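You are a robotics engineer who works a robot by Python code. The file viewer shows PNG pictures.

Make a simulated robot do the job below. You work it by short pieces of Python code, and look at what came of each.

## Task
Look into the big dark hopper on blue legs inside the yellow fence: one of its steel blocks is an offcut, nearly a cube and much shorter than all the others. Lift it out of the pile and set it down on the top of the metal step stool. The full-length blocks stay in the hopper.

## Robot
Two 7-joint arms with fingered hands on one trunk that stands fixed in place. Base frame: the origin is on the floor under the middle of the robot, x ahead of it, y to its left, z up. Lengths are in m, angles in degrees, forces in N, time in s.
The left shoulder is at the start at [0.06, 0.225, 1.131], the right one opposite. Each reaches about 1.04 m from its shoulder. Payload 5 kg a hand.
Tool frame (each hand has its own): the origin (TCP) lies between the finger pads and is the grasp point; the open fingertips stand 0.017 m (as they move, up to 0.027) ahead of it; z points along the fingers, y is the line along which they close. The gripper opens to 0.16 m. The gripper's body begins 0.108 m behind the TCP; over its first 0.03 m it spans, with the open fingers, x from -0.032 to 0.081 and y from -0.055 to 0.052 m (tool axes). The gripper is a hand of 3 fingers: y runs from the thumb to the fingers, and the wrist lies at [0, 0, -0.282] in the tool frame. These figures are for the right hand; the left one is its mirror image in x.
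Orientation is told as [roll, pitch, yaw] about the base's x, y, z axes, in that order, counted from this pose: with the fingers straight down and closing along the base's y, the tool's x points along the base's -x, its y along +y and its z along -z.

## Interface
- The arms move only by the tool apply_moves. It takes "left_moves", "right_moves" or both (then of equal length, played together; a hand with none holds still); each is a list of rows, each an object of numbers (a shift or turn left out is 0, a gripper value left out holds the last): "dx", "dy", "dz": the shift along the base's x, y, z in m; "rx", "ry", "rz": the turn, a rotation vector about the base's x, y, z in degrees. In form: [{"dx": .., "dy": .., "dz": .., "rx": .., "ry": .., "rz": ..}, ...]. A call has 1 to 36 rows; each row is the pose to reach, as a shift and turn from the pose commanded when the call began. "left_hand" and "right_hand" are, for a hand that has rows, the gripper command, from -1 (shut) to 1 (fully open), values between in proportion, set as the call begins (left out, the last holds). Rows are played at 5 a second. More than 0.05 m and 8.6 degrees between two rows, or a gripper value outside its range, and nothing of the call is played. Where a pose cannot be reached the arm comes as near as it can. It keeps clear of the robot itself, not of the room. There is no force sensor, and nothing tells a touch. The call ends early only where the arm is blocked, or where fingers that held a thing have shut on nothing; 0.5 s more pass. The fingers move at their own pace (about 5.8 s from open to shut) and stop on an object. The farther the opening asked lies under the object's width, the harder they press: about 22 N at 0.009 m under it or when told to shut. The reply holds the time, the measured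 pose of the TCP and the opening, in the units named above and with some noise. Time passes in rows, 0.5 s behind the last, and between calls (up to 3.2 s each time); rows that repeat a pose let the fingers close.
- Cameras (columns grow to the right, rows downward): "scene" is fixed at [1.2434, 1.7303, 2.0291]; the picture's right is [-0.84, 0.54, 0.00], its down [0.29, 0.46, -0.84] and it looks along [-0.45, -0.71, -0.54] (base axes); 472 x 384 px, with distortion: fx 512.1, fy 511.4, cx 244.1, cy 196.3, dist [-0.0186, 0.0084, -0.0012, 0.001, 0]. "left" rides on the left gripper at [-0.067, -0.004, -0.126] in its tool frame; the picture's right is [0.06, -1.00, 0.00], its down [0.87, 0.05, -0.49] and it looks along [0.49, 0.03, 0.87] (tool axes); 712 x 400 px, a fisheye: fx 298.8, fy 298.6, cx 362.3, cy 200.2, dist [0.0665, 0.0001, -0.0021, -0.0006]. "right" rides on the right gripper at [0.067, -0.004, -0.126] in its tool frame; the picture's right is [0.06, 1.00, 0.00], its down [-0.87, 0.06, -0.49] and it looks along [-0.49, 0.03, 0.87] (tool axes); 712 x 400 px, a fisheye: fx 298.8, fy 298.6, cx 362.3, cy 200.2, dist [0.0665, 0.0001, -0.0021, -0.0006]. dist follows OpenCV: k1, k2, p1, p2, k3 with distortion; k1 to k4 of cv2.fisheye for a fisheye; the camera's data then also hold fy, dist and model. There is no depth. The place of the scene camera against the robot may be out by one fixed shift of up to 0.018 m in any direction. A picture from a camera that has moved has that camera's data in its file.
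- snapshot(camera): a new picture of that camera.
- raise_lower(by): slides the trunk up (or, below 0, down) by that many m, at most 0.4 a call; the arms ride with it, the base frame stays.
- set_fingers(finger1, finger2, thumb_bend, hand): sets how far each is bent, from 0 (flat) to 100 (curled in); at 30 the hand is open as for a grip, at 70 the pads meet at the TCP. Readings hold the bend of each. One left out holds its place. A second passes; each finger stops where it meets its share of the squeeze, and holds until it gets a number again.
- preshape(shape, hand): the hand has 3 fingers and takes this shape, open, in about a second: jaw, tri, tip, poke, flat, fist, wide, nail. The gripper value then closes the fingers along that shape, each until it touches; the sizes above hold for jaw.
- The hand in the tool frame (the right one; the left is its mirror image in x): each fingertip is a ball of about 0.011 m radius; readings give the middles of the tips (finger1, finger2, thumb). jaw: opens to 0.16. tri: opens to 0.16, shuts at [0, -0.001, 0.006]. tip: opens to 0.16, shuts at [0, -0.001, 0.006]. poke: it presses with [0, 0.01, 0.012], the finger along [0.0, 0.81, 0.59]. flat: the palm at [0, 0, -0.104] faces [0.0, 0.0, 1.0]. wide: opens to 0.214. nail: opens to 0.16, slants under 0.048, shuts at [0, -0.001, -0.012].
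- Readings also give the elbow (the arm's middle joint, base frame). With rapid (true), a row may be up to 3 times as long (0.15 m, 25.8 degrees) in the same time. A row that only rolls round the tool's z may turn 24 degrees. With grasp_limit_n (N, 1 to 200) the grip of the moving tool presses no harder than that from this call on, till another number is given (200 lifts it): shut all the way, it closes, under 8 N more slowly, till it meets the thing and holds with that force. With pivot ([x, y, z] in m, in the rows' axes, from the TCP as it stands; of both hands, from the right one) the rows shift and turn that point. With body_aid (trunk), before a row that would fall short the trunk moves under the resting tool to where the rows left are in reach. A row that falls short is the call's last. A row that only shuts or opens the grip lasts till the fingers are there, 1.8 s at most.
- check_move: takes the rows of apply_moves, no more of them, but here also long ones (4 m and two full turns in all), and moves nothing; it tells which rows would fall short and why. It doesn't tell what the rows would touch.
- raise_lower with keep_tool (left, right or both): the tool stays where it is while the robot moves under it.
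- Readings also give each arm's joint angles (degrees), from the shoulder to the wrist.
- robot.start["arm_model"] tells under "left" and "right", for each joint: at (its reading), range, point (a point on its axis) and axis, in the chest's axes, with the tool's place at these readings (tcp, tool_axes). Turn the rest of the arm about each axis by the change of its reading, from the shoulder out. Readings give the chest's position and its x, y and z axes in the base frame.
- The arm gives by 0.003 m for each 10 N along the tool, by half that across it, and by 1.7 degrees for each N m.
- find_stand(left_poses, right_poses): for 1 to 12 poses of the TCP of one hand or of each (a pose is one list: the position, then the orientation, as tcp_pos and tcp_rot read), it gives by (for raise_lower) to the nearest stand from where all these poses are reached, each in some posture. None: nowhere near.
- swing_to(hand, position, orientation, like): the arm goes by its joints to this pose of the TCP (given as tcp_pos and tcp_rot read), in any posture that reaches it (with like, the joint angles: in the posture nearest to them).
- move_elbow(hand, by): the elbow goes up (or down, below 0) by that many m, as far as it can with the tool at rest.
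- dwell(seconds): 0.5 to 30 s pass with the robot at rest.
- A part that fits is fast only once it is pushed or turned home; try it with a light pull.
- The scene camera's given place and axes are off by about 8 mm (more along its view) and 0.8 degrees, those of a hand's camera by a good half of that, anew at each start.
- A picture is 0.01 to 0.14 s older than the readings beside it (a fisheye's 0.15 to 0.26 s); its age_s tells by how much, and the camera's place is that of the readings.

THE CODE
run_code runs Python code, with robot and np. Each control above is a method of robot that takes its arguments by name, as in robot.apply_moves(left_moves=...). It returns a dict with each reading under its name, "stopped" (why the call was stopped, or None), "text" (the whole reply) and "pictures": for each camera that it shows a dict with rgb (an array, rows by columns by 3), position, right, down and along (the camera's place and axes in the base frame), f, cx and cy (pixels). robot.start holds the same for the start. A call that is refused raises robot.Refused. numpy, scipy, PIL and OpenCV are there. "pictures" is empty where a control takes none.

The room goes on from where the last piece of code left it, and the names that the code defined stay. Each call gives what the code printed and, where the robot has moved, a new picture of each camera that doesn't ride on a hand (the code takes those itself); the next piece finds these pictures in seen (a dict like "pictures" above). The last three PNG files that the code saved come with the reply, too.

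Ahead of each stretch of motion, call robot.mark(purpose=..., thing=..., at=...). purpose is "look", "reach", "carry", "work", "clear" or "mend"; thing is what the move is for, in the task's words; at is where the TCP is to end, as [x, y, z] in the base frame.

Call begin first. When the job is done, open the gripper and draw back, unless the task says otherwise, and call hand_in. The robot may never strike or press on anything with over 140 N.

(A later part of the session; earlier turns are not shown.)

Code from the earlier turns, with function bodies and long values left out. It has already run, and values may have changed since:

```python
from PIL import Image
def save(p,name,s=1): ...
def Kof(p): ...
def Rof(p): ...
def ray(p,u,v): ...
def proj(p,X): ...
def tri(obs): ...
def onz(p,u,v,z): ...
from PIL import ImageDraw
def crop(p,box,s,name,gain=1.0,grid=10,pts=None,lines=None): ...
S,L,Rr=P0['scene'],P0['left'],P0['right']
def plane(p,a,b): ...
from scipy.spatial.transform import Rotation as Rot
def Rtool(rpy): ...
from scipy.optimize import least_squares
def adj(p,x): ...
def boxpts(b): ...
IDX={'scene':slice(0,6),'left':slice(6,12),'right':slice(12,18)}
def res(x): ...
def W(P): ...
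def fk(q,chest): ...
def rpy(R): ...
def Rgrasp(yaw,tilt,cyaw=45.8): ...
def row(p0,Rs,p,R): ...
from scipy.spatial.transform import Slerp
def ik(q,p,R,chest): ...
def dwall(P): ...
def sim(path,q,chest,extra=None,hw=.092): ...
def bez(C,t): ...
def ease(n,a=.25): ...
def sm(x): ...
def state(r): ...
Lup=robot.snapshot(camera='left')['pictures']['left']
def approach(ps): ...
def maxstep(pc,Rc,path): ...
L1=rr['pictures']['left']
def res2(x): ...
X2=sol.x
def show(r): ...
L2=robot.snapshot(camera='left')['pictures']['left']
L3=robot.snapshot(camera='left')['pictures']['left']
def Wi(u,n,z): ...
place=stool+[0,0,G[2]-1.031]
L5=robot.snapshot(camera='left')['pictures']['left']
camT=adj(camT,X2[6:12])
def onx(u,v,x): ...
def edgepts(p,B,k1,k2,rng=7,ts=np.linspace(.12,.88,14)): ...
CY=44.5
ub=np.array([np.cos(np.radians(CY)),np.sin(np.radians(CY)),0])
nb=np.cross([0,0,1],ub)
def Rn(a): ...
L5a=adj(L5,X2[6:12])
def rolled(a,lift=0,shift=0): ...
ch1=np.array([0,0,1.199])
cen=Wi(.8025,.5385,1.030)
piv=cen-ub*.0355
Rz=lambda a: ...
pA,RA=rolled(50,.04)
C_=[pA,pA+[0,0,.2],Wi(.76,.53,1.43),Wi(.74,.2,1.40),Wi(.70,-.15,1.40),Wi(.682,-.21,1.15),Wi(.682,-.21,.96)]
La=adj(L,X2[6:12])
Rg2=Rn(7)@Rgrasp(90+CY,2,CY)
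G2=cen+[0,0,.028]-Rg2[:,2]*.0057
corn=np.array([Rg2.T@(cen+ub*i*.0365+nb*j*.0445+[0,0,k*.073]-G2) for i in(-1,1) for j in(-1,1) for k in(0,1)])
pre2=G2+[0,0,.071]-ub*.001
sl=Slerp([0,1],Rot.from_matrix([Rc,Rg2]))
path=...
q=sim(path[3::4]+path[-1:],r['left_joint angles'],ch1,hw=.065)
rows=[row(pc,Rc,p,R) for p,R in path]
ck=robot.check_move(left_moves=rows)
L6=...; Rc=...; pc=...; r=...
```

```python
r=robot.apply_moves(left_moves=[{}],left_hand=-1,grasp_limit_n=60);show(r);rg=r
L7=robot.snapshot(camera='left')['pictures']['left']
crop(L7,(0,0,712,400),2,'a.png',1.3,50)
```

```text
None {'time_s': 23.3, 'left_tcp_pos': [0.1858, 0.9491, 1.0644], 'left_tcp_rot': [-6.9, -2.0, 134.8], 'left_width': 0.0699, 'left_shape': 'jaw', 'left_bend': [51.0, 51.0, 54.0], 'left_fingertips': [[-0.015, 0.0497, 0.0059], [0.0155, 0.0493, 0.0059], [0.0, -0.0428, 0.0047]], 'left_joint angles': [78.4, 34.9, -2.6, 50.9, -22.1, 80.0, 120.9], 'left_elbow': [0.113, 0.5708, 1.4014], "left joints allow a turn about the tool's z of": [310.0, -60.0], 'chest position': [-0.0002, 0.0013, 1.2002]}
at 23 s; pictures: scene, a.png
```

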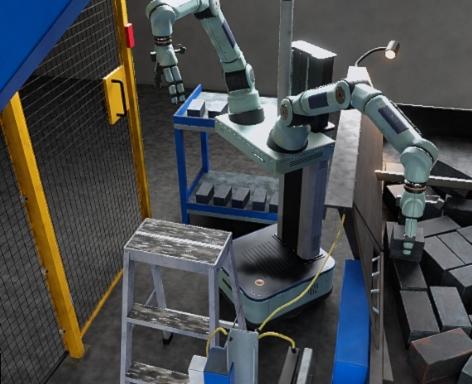

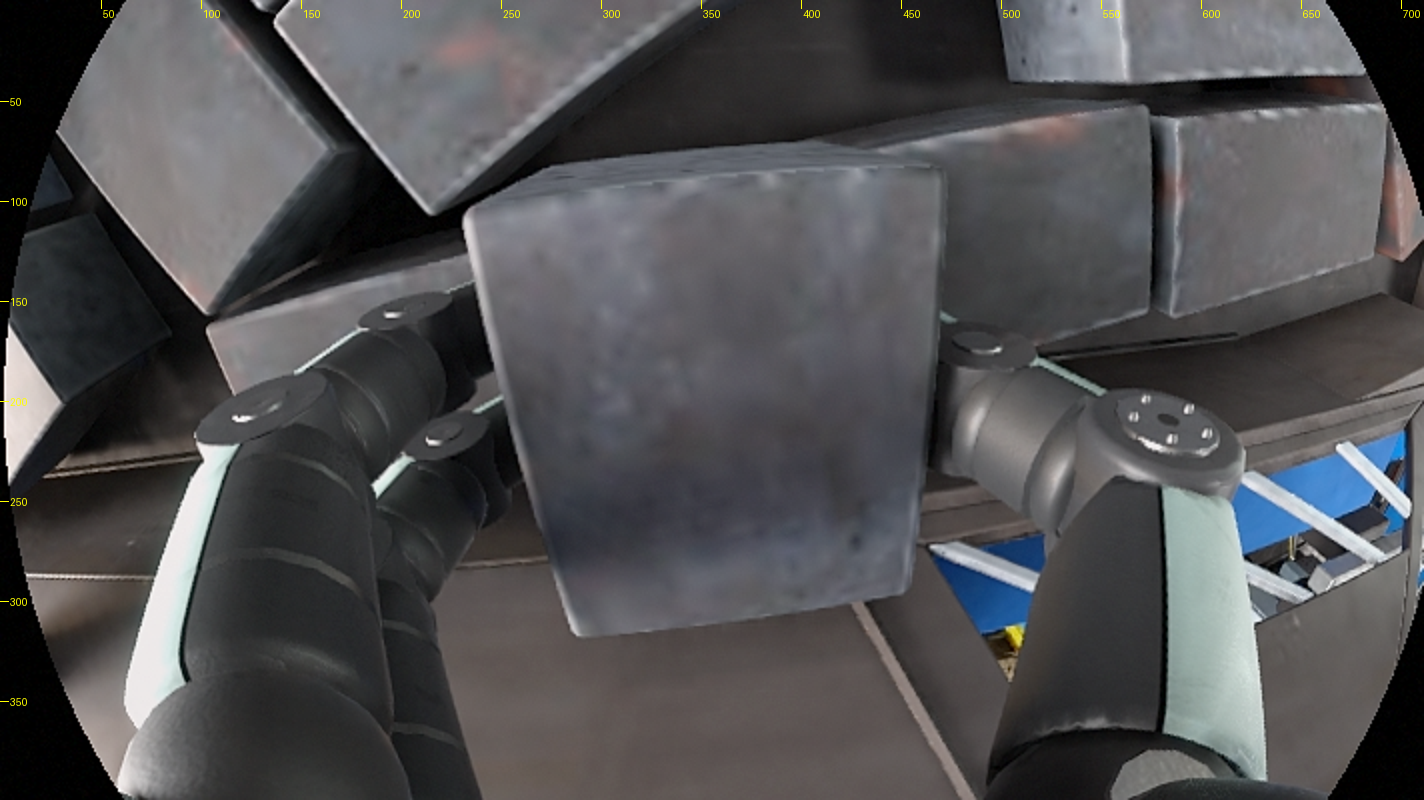

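```python
pm,Rm=state(r);T=pm+np.array(r['left_fingertips'])@Rm.T;print([W(t) for t in T])
Tc=pc+np.array(r['left_fingertips'])@Rc.T
piv=Tc[:2].mean(0)+ub*.0105;piv[2]=1.030;print(W(piv))
path=[rolled(28*t,np.interp(28*t,[0,4,12,28],[0,.0025,.0045,.006])) for t in ease(11,.35)]
r=robot.apply_moves(left_moves=[row(pc,Rc,p,R) for p,R in path]);pc,Rc=path[-1];show(r)
def err(r):
    pm,Rm=state(r);print('err uvz',W(pm-pc),'rot',W(np.degrees(Rot.from_matrix(Rm@Rc.T).as_rotvec())))
err(r)
ref=[(230,106),(473,84),(453,297),(288,319)]
L8=robot.snapshot(camera='left')['pictures']['left']
crop(L8,(0,0,712,400),2,'a.png',1.3,50,pts=ref)
crop(robot.snapshot(camera='scene')['pictures']['scene'],(260,40,472,290),4,'c.png',1.3,20)
```

```text
[array([0.7539, 0.5553, 1.0531]), array([0.7542, 0.5248, 1.0521]), array([0.8455, 0.5396, 1.0649])]
[0.7639 0.5386 1.03  ]
None {'time_s': 25.8, 'left_tcp_pos': [0.1724, 0.9352, 1.0788], 'left_tcp_rot': [-34.4, -1.7, 135.9], 'left_width': 0.0694, 'left_shape': 'jaw', 'left_bend': [50.0, 50.0, 55.0], 'left_fingertips': [[-0.015, 0.0507, 0.0059], [0.0139, 0.0508, 0.0062], [-0.0002, -0.0417, 0.0042]], 'left_joint angles': [103.1, 19.3, 18.4, 87.4, 20.7, 35.8, 103.7], 'left_elbow': [0.0324, 0.506, 1.4849], "left joints allow a turn about the tool's z of": [300.0, -80.0], 'chest position': [0.0, 0.001, 1.1991]}
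err uvz [ 0.0016  0.0009 -0.0047] rot [0.0535 0.6169 0.2705]
at 26 s; pictures: scene, a.png, c.png
```

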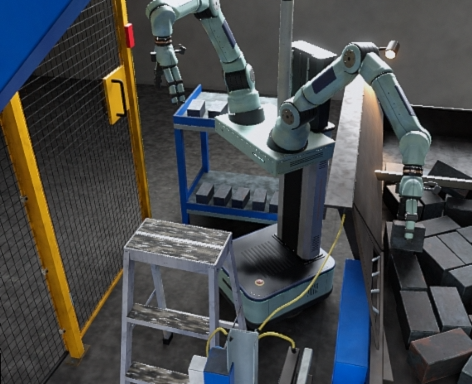

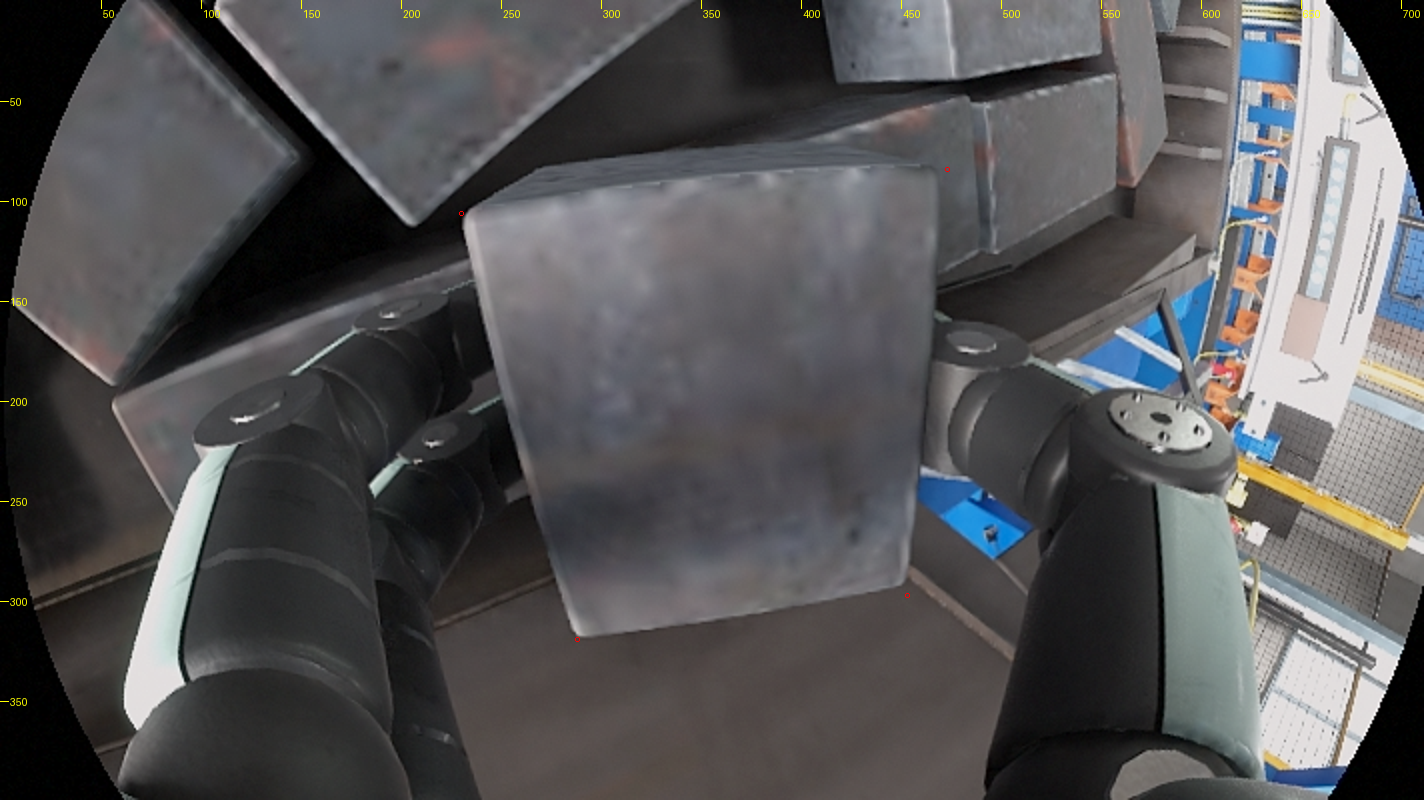

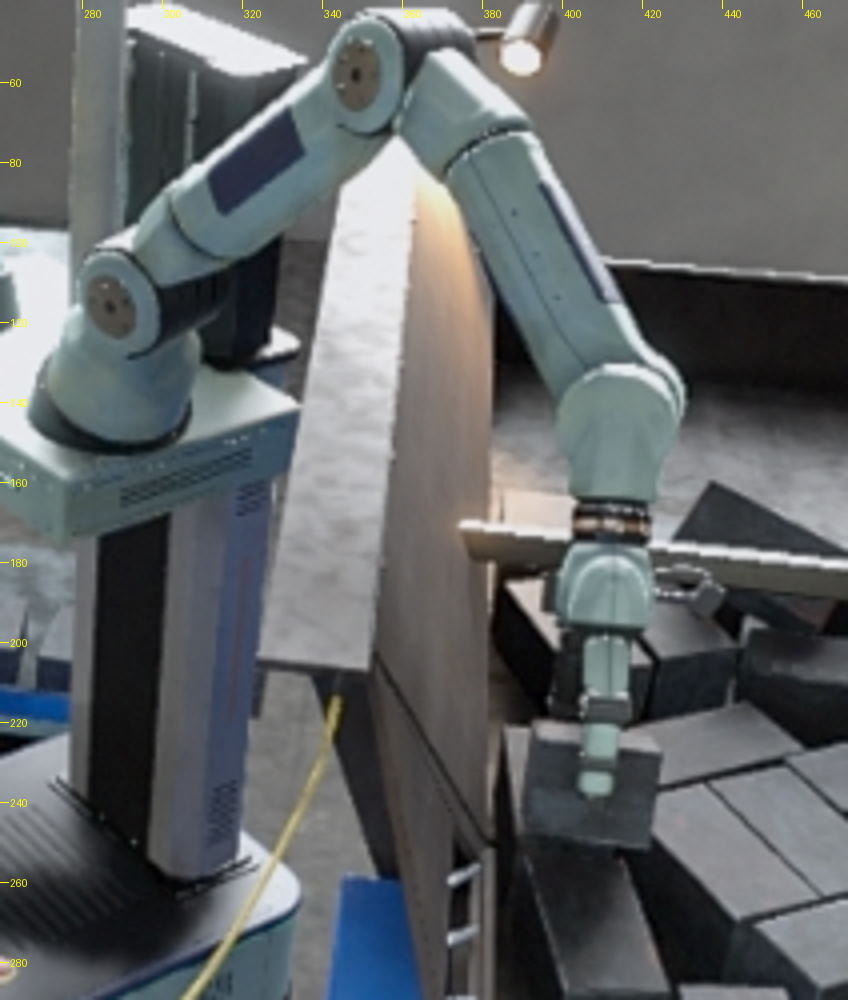

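```python
path=[]
for t in ease(11,.3):
    a=28+22*np.interp(t,[0,.7,1],[0,.9,1]);l=np.interp(t,[0,.35,.6,1],[.006,.009,.015,.034])
    path.append(rolled(a,l))
q=sim(path[1::2]+path[-1:],r['left_joint angles'],ch1,corn,hw=.05)
rows=[row(pc,Rc,p,R) for p,R in path]
ck=robot.check_move(left_moves=rows);print(ck['text'])
if 'every row is in reach' in ck['text']:
    robot.mark(purpose='carry',thing='offcut steel block',at=[float(v) for v in place])
    r=robot.apply_moves(left_moves=rows);pc,Rc=path[-1];show(r);err(r)
    L9=robot.snapshot(camera='left')['pictures']['left']
    ref=[(230.5,106),(469,82),(453,292),(288,319)]
    crop(L9,(0,0,712,400),2,'a.png',1.3,50,pts=ref)
    crop(robot.snapshot(camera='scene')['pictures']['scene'],(260,20,472,290),4,'c.png',1.3,20)
```

```text
[0.171 0.932 1.085] [107.  19.  22.  90.  27.  34.  98.] e0.000 elb [0.02 0.5  1.49] arm 0.099 hand 0.044 0.019
[0.167 0.928 1.088] [118.  19.  33.  95.  44.  29.  81.] e0.000 elb [0.   0.49 1.49] arm 0.096 hand 0.044 0.019
[0.162 0.924 1.095] [131.  21.  45. 100.  64.  27.  59.] e0.000 elb [-0.03  0.49  1.49] arm 0.091 hand 0.044 0.019
[0.159 0.921 1.106] [137.  22.  51. 103.  74.  29.  46.] e0.000 elb [-0.05  0.48  1.49] arm 0.089 hand 0.046 0.023
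[0.158 0.92  1.114] [139.  22.  52. 103.  76.  30.  44.] e0.000 elb [-0.05  0.48  1.49] arm 0.090 hand 0.048 0.026
[0.158 0.92  1.115] [139.  22.  52. 103.  76.  31.  44.] e0.000 elb [-0.05  0.48  1.49] arm 0.090 hand 0.048 0.027
every row is in reach
left fingertips at the last pose, as now bent (base frame): [[0.131, 0.915, 1.068], [0.153, 0.895, 1.067], [0.178, 0.94, 1.146]]
stopped in row 11 (left hand): the held thing left the tool; the commanded pose is now the measured one {'time_s': 28.4, 'left_tcp_pos': [0.1595, 0.9216, 1.1149], 'left_tcp_rot': [-57.2, -1.2, 136.3], 'left_width': 0.0362, 'left_shape': 'jaw', 'left_bend': [62.0, 62.0, 63.0], 'left_fingertips': [[-0.0147, 0.0279, 0.0041], [0.0154, 0.0275, 0.0049], [-0.0004, -0.0201, 0.0018]], 'left_joint angles': [124.3, 17.3, 32.8, 103.3, 79.9, 39.0, 40.3], 'left_elbow': [-0.0072, 0.4803, 1.5039], "left joints allow a turn about the tool's z of": [210.0, -130.0], 'chest position': [-0.0003, 0.0008, 1.1993]}
err uvz [0.002  0.0002 0.0002] rot [ 0.1148 -0.1816  0.1188]
at 29 s; pictures: scene, a.png, c.png
```

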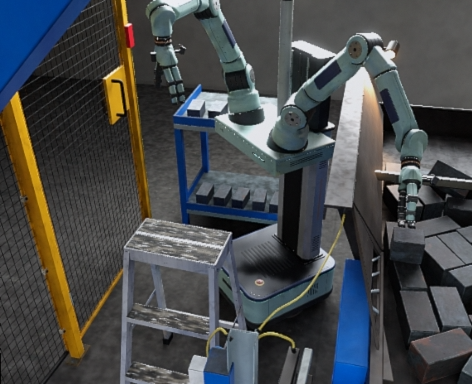

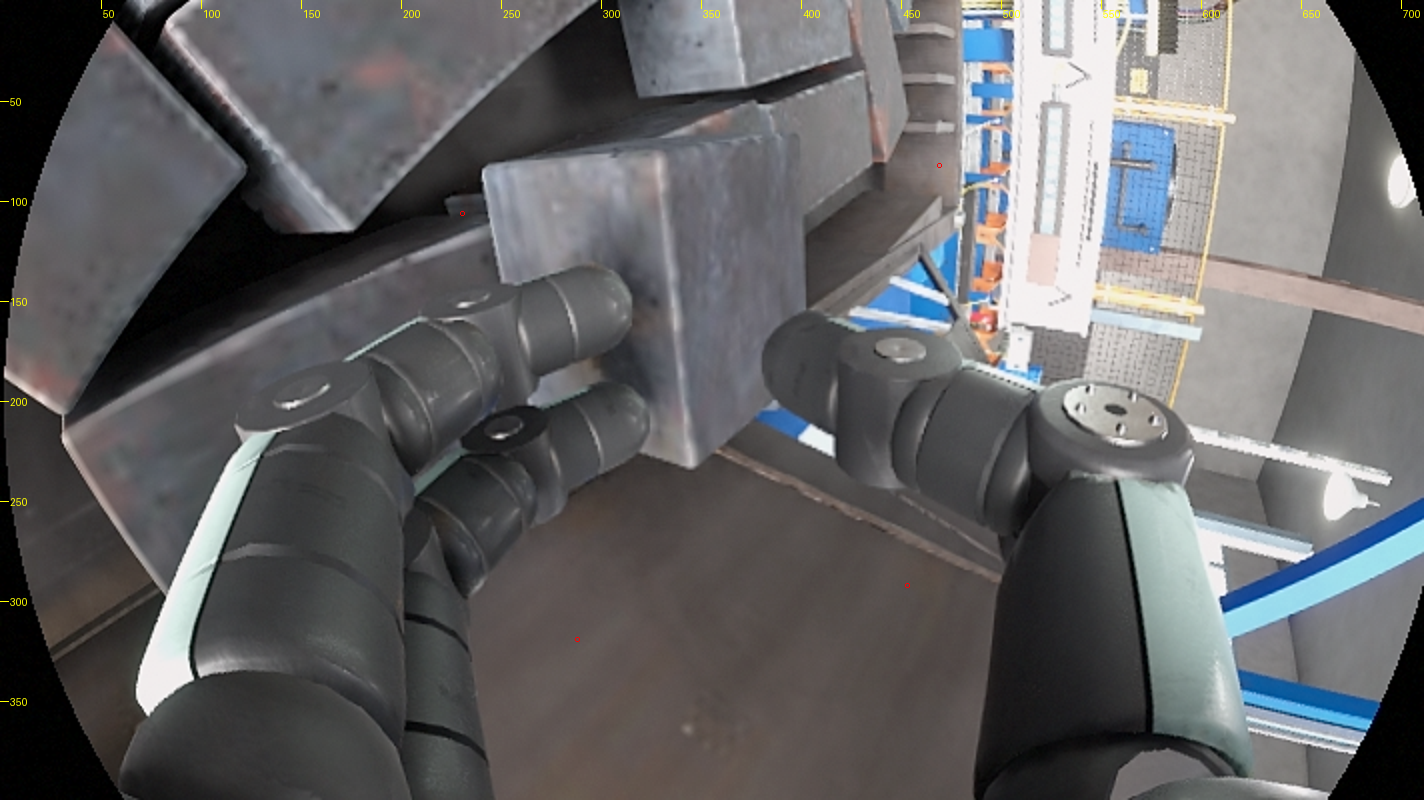

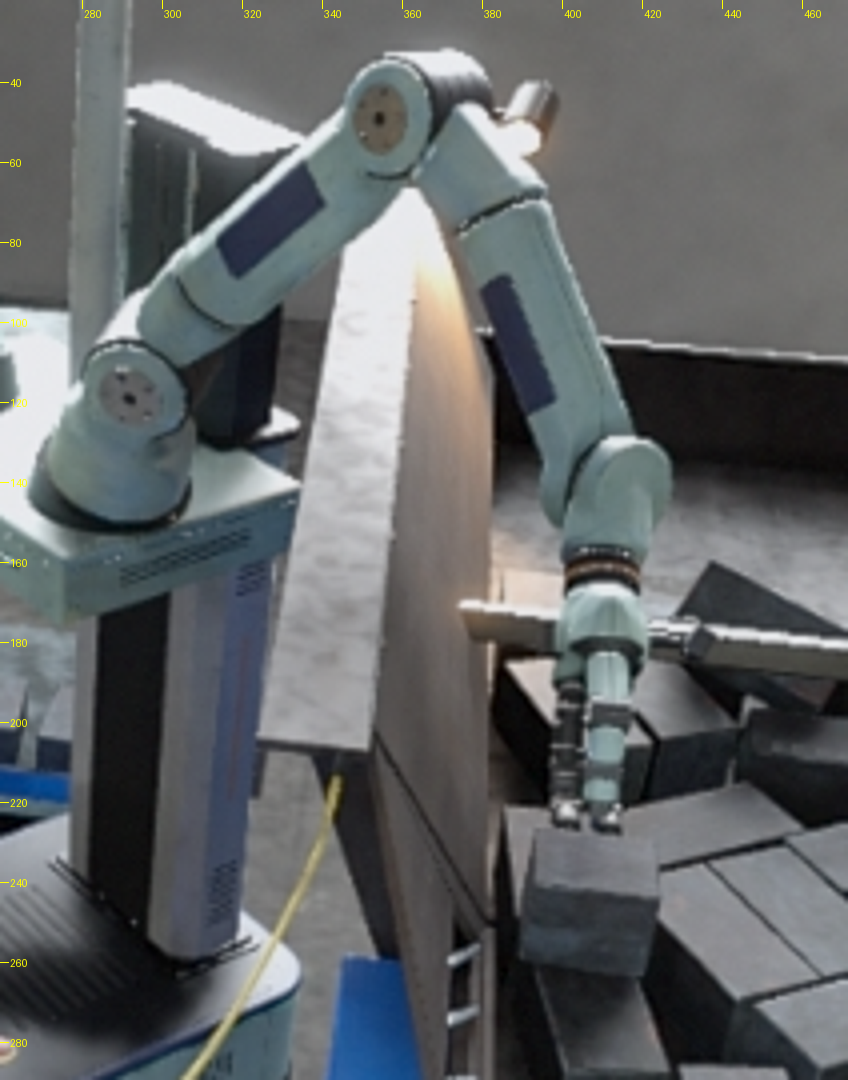

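```python
L10=robot.snapshot(camera='left')['pictures']['left'];S10=robot.snapshot(camera='scene')['pictures']['scene']
ims={'160':L,'123':L1,'107':L2,'100':L6,'g1':L3,'g2':L7,'t28':L8,'0a':L5,'0b':L10}
gs={'160':[(565,168),(588.5,210.5),(158,163),(120.5,204)],'123':[(543,171),(609,216),(170,160),(115,208)],'107':[(527.5,170),(606,215),(179.5,158),(116,206)],'100':[(523,171),(605,215),(182,158),(116,207)],
'g1':[(492.5,171),(587.5,211),(207.5,153),(133,199)],'g2':[(490,171),(583.5,210),(201,156),(129,203)],'t28':[(487,171),(580.5,209),(198.5,155),(128,203)],'0a':[(428,169.5),(529,201),(265.5,144),(180,186)],'0b':[(428,169.5),(529,201),(265.5,144),(180,186)]}
for name,js in(('a.png',(0,1)),('b.png',(2,3))):
    sheet=Image.new('RGB',(5*300,4*220))
    for i,k in enumerate(ims):
        for jj,j in enumerate(js):
            u,v=map(int,gs[k][j]);crop(ims[k],(u-30,v-22,u+30,v+22),5,'t.jpg',1.5,10,pts=[gs[k][j]])
            im=Image.open('t.jpg');ImageDraw.Draw(im).text((250,200),k,fill='lime');sheet.paste(im,((i%5)*300,(i//5+2*jj)*220))
    sheet.save(name)
crop(L10,(0,0,712,400),2,'c.png',1.5,50)
```

```text
at 30 s; pictures: a.png, b.png, c.png
```

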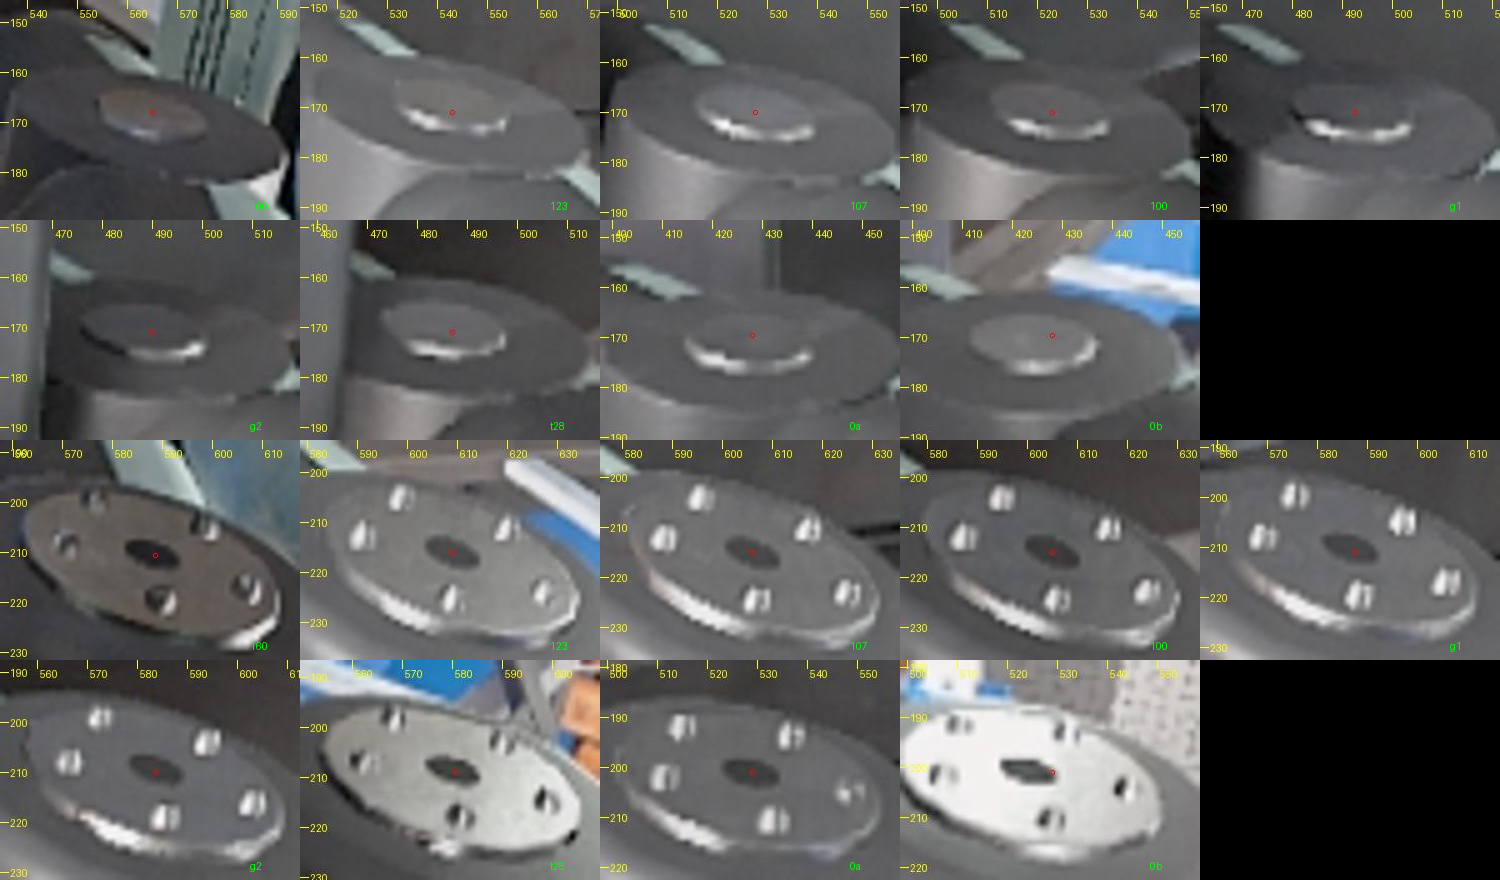

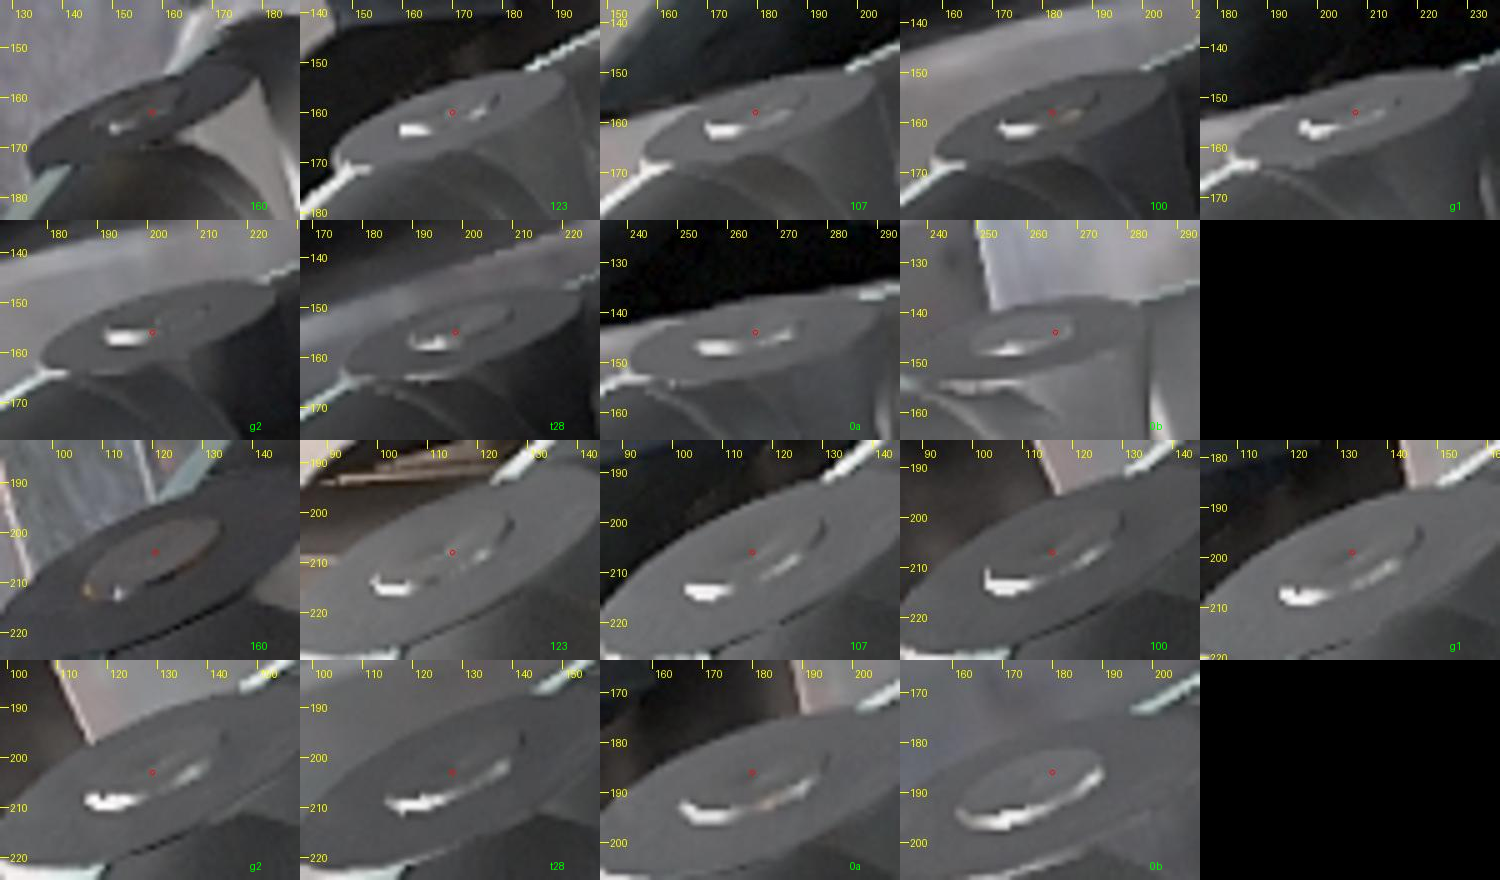

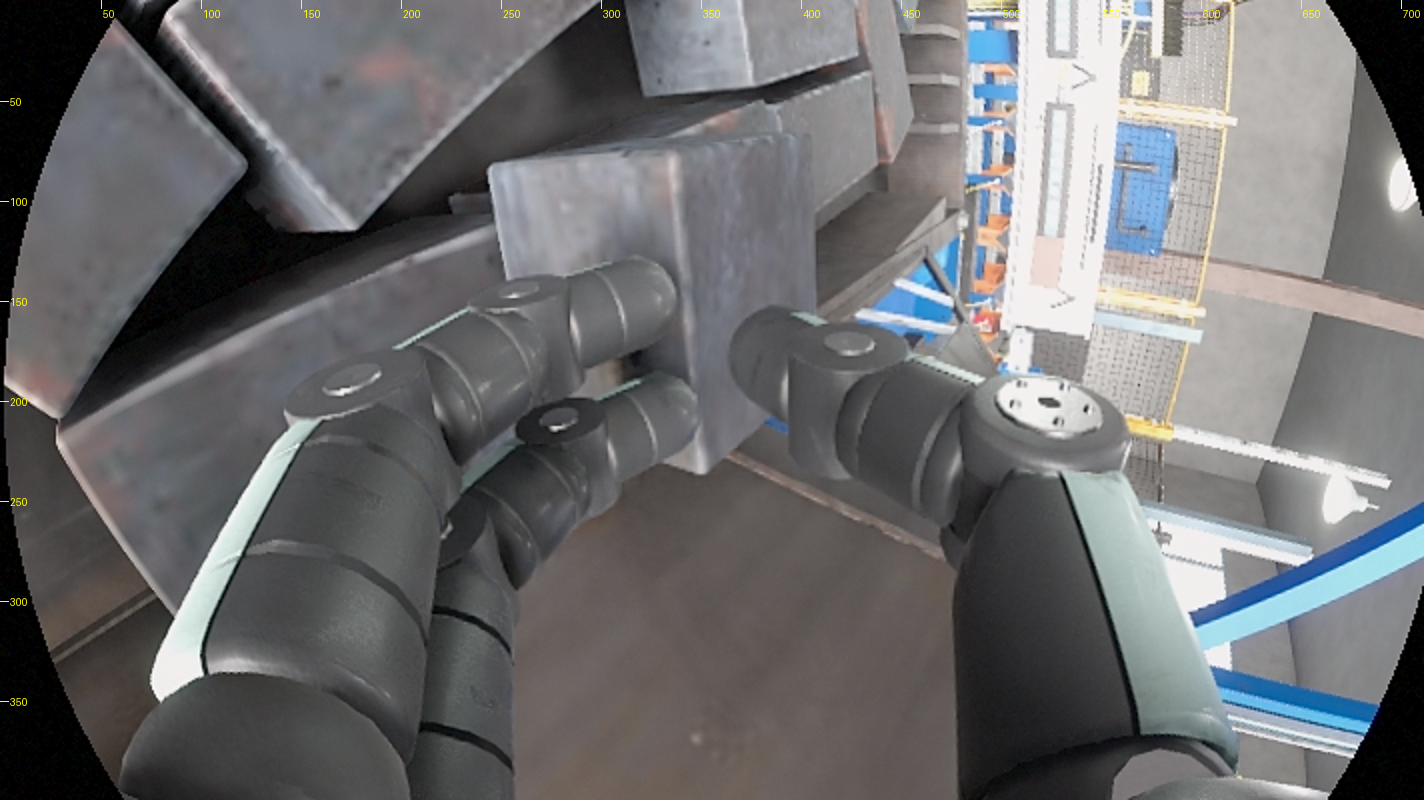

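```python
crop(L10,(220,45,430,255),5,'a.png',1.3,10)
crop(S10,(360,190,472,300),9,'b.png',1.4)
d=np.abs(S10['rgb'].astype(int)-S['rgb'].astype(int)).sum(2)
Image.fromarray(np.clip(d*2,0,255).astype(np.uint8)).crop((340,120,472,384)).resize((528,1056)).save('c.png')
```

```text
at 30 s; pictures: a.png, b.png, c.png
```

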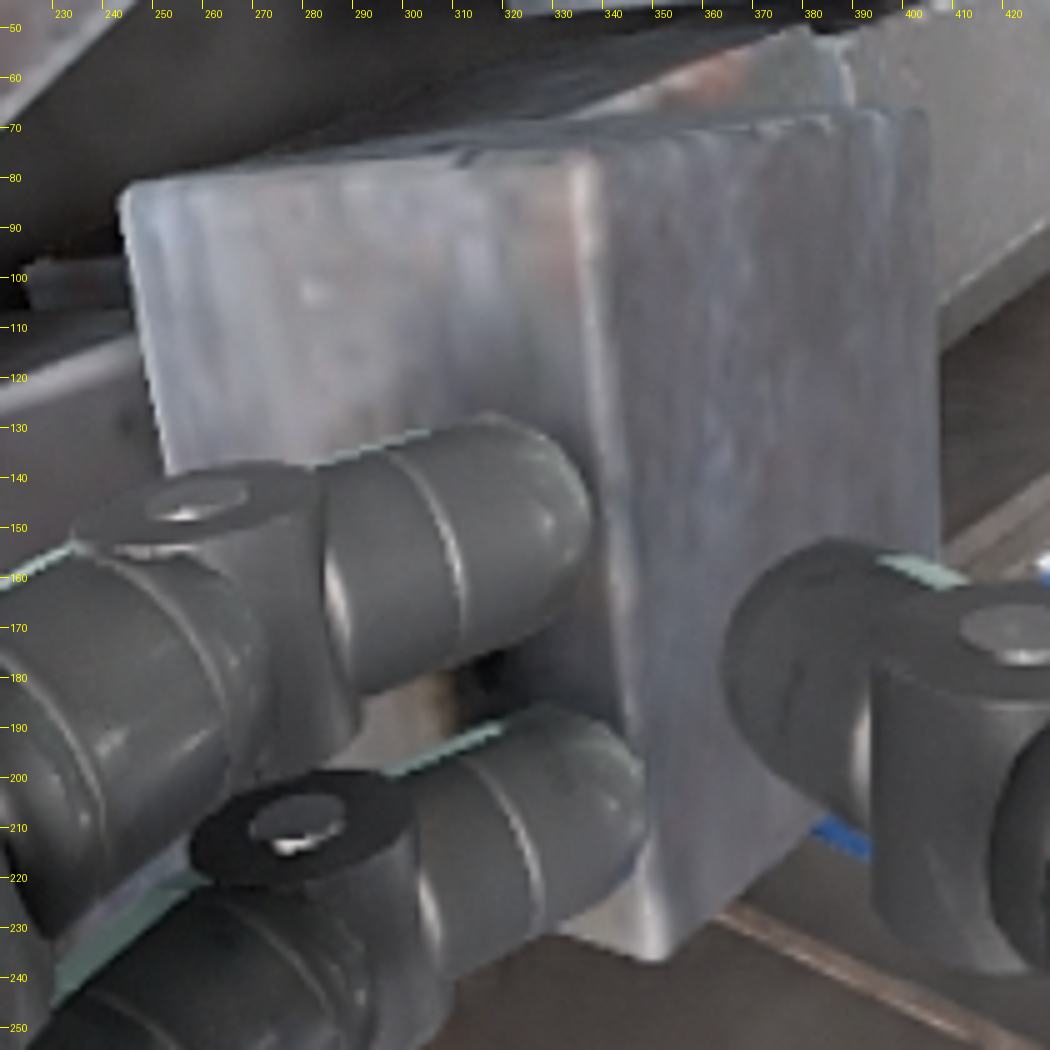

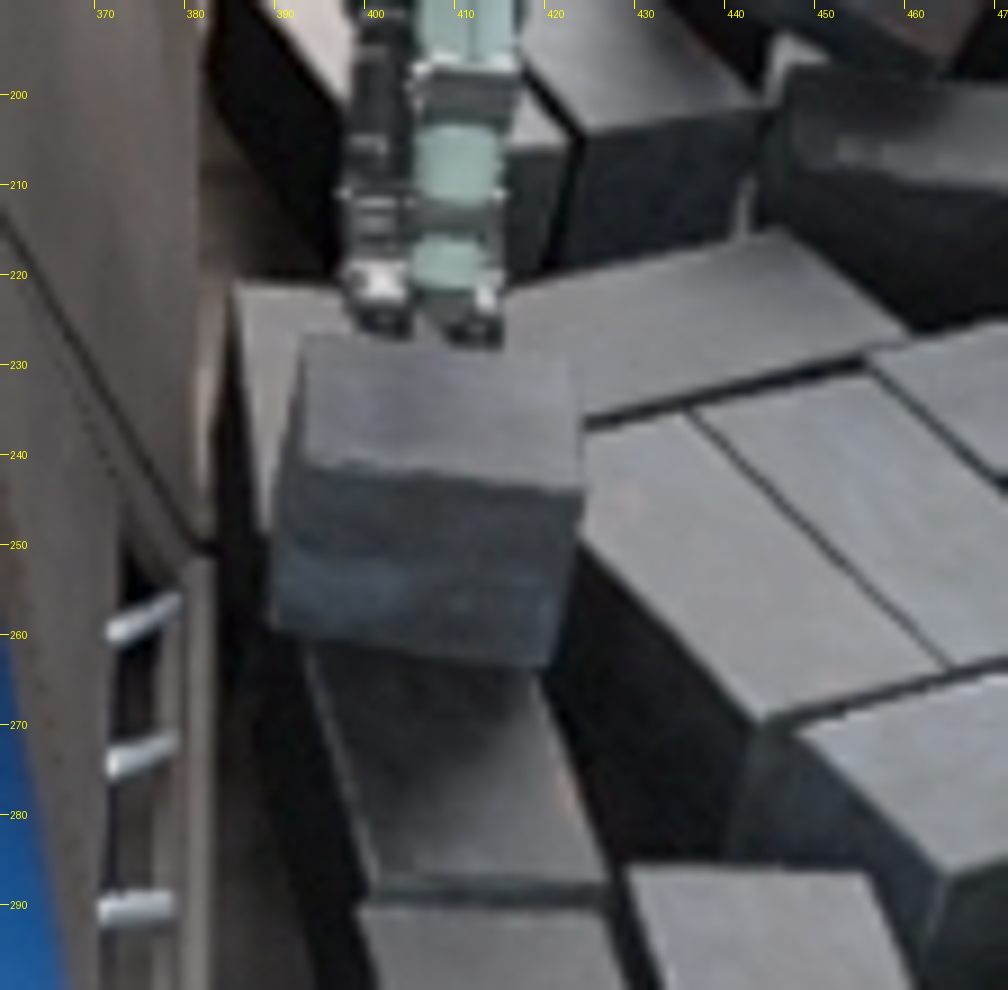

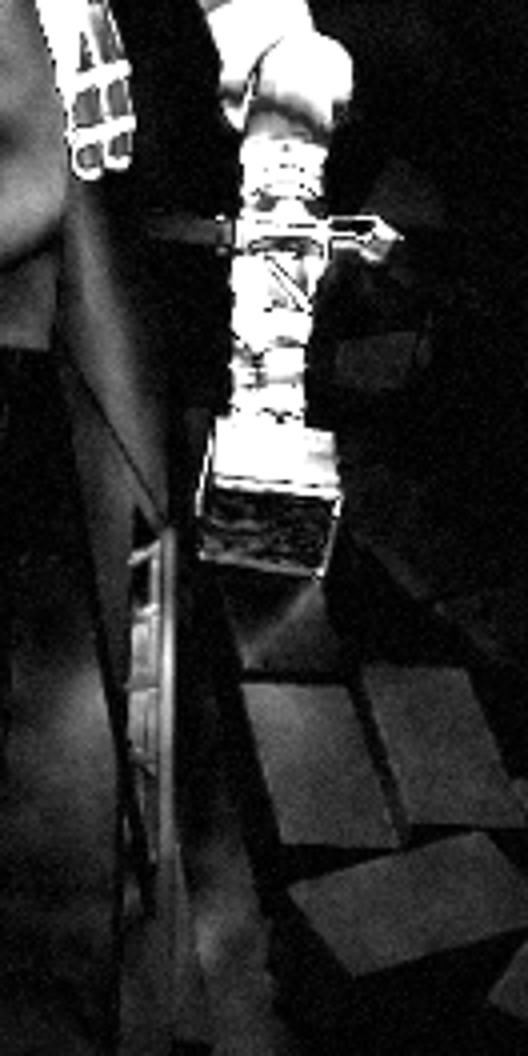

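```python
def fitcube(obs,b0,free=True):
    def f(b):
        B=boxpts(b);o=[(proj(adj(p,X2[IDX[c]]),[B[k] for k in d])-np.array(list(d.values()))).ravel()/(.5 if c=='scene' else 1.5) for c,p,d in obs]
        o.append((b[4:7]-[.073,.089,.07])/.002);o.append(b[7:9]/.03);return np.concatenate(o)
    so=least_squares(f,b0,x_scale=.01);print('cost',round(so.cost,1),'top centre',W(so.x[:3]),'yaw',np.degrees(so.x[3]),'size',so.x[4:7],'tilt',np.degrees(so.x[7:]));return so.x
b3=fitcube([('scene',S10,{'A':(393,226.5),'B':(422.5,229.5),'C':(424.5,244.3),'D':(393,240.7),"D'":(389.3,259.5),"C'":(420.3,264.2)}),('left',L10,{'B':(336,74),'A':(350.5,237.5),"B'":(242.5,81.5),'C':(405,66)})],X2[18:27])
Sa=adj(S,X2[:6]);Lua=adj(Lup,X2[6:12]);L1a=adj(L1,X2[6:12])
for nm,a,b,cs in [('top +u edge',(375,171.8),(470,180.5),[(Lua,(385,228)),(Lua,(300,298)),(L1a,(68,253)),(L1a,(46,130))]),('bottom +u edge',(377,179),(470,188.5),[(Lua,(377,219)),(Lua,(290,290)),(L1a,(83,235)),(L1a,(67,120))])]:
    o,n=plane(Sa,a,b)
    for p,uv in cs:
        q,d=ray(p,*uv);print(nm,W(q+d*((o-q)@n)/(d@n)))
for im,o in [(L7,{'B':(230,105.5),'C':(473.5,83),'D':(453.5,297),'A':(287,319)}),(L8,{'B':(230.5,105.5),'C':(469.5,81),'D':(453.5,292),'A':(287,319)})]:
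    B0=boxpts(np.array([0,0,0,0,.073,.089,.07]));op=np.array([B0[k] for k in o])
    f=lambda x:(proj(camT,op@Rot.from_rotvec(x[3:]).as_matrix().T+x[:3])-np.array(list(o.values()))).ravel()
    so=least_squares(f,np.r_[0,0,-.04,Rot.from_matrix(np.array([[0,-1,0],[-1,0,0],[0,0,-1.]])).as_rotvec()])
    print(round(so.cost,1),(op@Rot.from_rotvec(so.x[3:]).as_matrix().T+so.x[:3]).round(4).tolist())
```

```text
cost 6.5 top centre [0.8122 0.5397 1.1004] yaw 44.4111372299795 size [0.0738 0.0896 0.0731] tilt [1.0588 0.5396]
top +u edge [0.467  0.4434 1.1073]
top +u edge [0.4821 0.6392 1.1198]
top +u edge [0.3242 0.3991 1.0256]
top +u edge [0.4736 0.576  1.1137]
bottom +u edge [0.4753 0.4504 1.0836]
bottom +u edge [0.4966 0.657  1.0982]
bottom +u edge [0.4113 0.4372 1.0461]
bottom +u edge [0.4793 0.5849 1.0874]
0.4 [[-0.047, 0.0312, -0.0415], [-0.0464, -0.0412, -0.0326], [0.0425, -0.0408, -0.035], [0.042, 0.0316, -0.044]]
2.3 [[-0.047, 0.0312, -0.0412], [-0.0467, -0.0409, -0.0298], [0.0422, -0.041, -0.0325], [0.042, 0.0311, -0.044]]
at 30 s; pictures: none, as the robot has not moved
```

```python
pc,Rc=state(r)
cen=Wi(.8115,.5402,1.029)
Rg3=Rn(7)@Rgrasp(90+CY,2,CY)
G3=cen+[0,0,.0225]-Rg3[:,2]*.0057
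pre3=G3+[0,0,.078]-ub*.001
sl=Slerp([0,1],Rot.from_matrix([Rc,Rg3]))
path=[(bez([pc,pc+[0,0,.04]-ub*.005,pre3],t),sl(min(t,1)).as_matrix()) for t in ease(19,.2)]+[(pre3+(G3-pre3)*t,Rg3) for t in ease(8,.4)]
q=sim(path[1::3]+path[-1:],r['left_joint angles'],ch1,hw=.065)
rows=[row(pc,Rc,p,R) for p,R in path]
ck=robot.check_move(left_moves=rows);print(ck['text'])
def pics(pts=None,box=(330,100,472,290),k=5):
    p=robot.snapshot(camera='left')['pictures']['left']
    crop(p,(0,0,712,400),2,'a.png',1.3,50,pts=pts(p) if callable(pts) else pts)
    sc=robot.snapshot(camera='scene')['pictures']['scene']
    crop(sc,box,k,'c.png',1.3,20);return p,sc
if 'every row is in reach' in ck['text']:
    robot.mark(purpose='mend',thing='offcut steel block',at=[float(v) for v in G3])
    r=robot.apply_moves(left_moves=rows,left_hand=0.25,grasp_limit_n=200);pc,Rc=path[-1];show(r);err(r)
    L11,S11=pics(lambda p:proj(adj(p,X2[6:12]),list(boxpts(b3).values())))
```

```text
[0.159 0.921 1.118] [123.  17.  32. 102.  76.  38.  45.] e0.000 elb [-0.    0.48  1.51] arm 0.101 hand 0.046 
[0.16  0.922 1.129] [117.  14.  27.  97.  53.  36.  72.] e0.000 elb [0.02 0.47 1.51] arm 0.108 hand 0.052 
[0.163 0.925 1.137] [106.  14.  18.  88.  25.  41.  98.] e0.000 elb [0.04 0.48 1.51] arm 0.111 hand 0.059 
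[0.169 0.932 1.141] [ 95.  17.  11.  77.   2.  53. 115.] e0.000 elb [0.05 0.5  1.5 ] arm 0.107 hand 0.065 
[0.178 0.941 1.141] [ 87.  23.   7.  62. -15.  71. 121.] e0.000 elb [0.07 0.53 1.46] arm 0.098 hand 0.069 
[0.188 0.952 1.136] [ 81.  33.   3.  43. -29.  91. 118.] e0.000 elb [0.1  0.57 1.41] arm 0.080 hand 0.071 
[0.191 0.954 1.133] [ 80.  36.   2.  38. -31.  95. 117.] e0.000 elb [0.11 0.57 1.39] arm 0.074 hand 0.071 
[0.191 0.955 1.096] [ 80.  36.   2.  44. -29.  88. 120.] e0.000 elb [0.11 0.58 1.39] arm 0.073 hand 0.054 
[0.191 0.955 1.06 ] [ 81.  37.   3.  48. -27.  82. 122.] e0.000 elb [0.11 0.58 1.39] arm 0.069 hand 0.046 
[0.191 0.955 1.057] [ 81.  37.   3.  48. -27.  81. 122.] e0.000 elb [0.11 0.58 1.39] arm 0.069 hand 0.045 
every row is in reach
left fingertips at the last pose, as now bent (base frame): [[0.169, 0.954, 1.05], [0.192, 0.934, 1.048], [0.199, 0.962, 1.054]]
None {'time_s': 35.5, 'left_tcp_pos': [0.191, 0.9533, 1.0574], 'left_tcp_rot': [-7.2, -1.8, 134.7], 'left_width': 0.0974, 'left_shape': 'jaw', 'left_bend': [45.0, 45.0, 46.0], 'left_fingertips': [[-0.0153, 0.0597, 0.0057], [0.0149, 0.06, 0.0054], [-0.0004, -0.0618, 0.0049]], 'left_joint angles': [79.1, 36.6, -0.8, 48.5, -23.5, 81.0, 121.1], 'left_elbow': [0.1113, 0.5777, 1.3913], "left joints allow a turn about the tool's z of": [300.0, -60.0], 'chest position': [-0.0006, 0.0006, 1.2003]}
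err uvz [-0.0017 -0.001   0.0002] rot [-0.186  -0.1948 -0.0503]
at 35 s; pictures: scene, a.png, c.png
```

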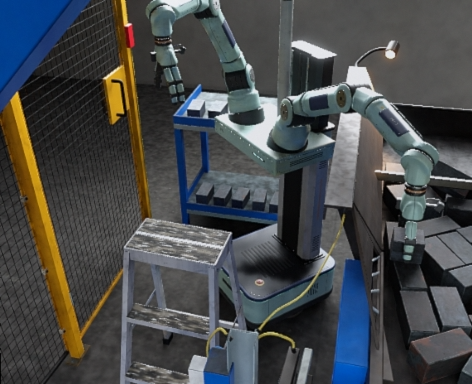

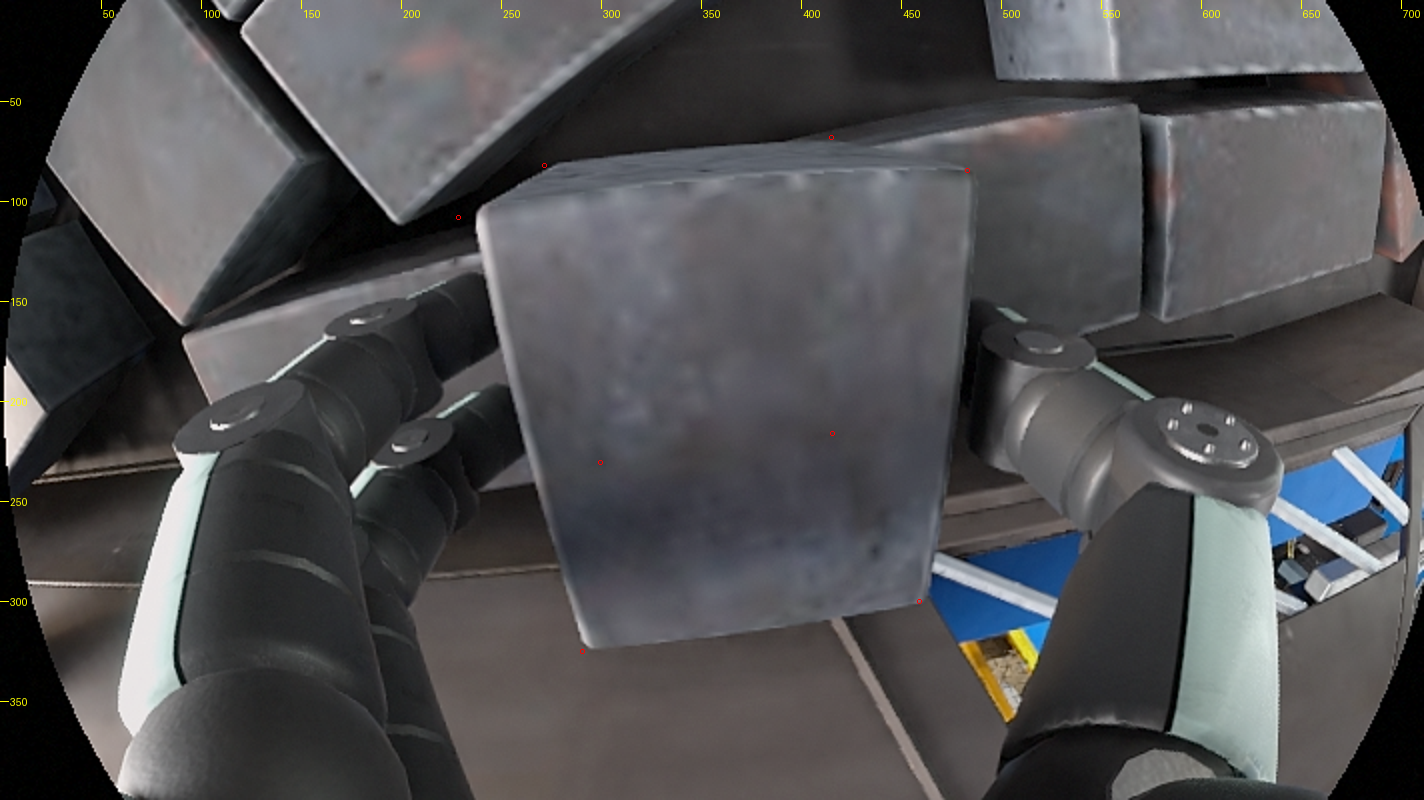

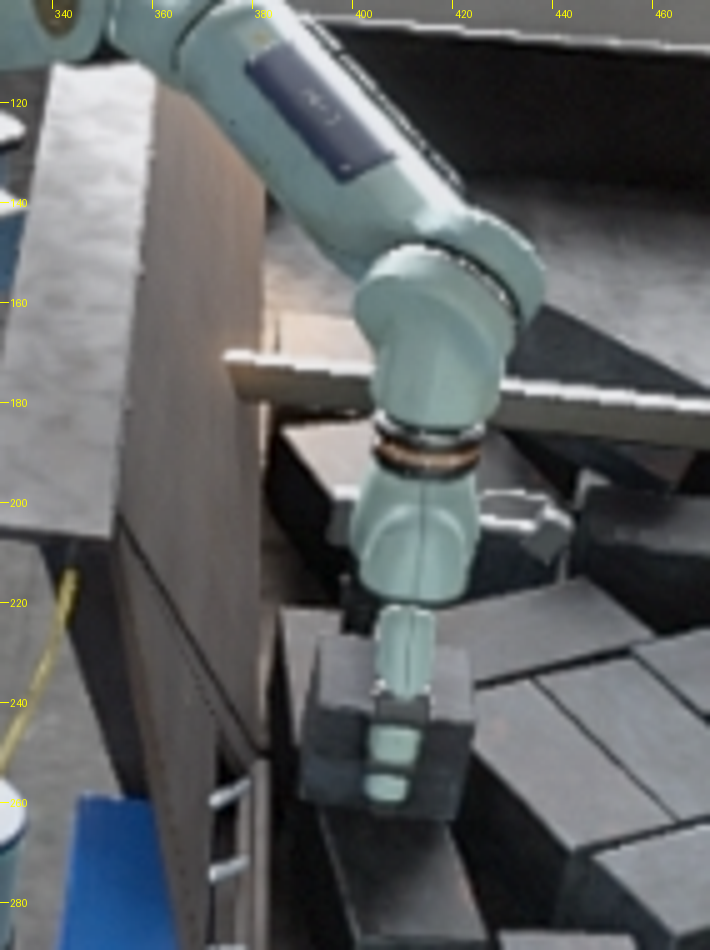

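```python
def brief(r):
    pm,Rm=state(r);t=np.array(r['left_fingertips'])*1000
    print('t',r['time_s'],r['stopped'],'err mm',np.round(W(pm-pc)*1000,1),'rot',np.round(W(np.degrees(Rot.from_matrix(Rm@Rc.T).as_rotvec())),1),'w',r['left_width'],'bend',r['left_bend'],'tips',np.round(t[:,1:],1).tolist())
r=robot.set_fingers(finger1=70,finger2=70,thumb_bend=70,hand='left');brief(r)
L12,S12=pics()
```

```text
t 36.7 None err mm [-0.5 -0.6  3.2] rot [-0.2 -0.1 -0. ] w 0.0796 bend [51.0, 51.0, 58.0] tips [[47.0, 9.7], [47.4, 10.8], [-46.1, 8.6]]
at 37 s; pictures: scene, a.png, c.png
```

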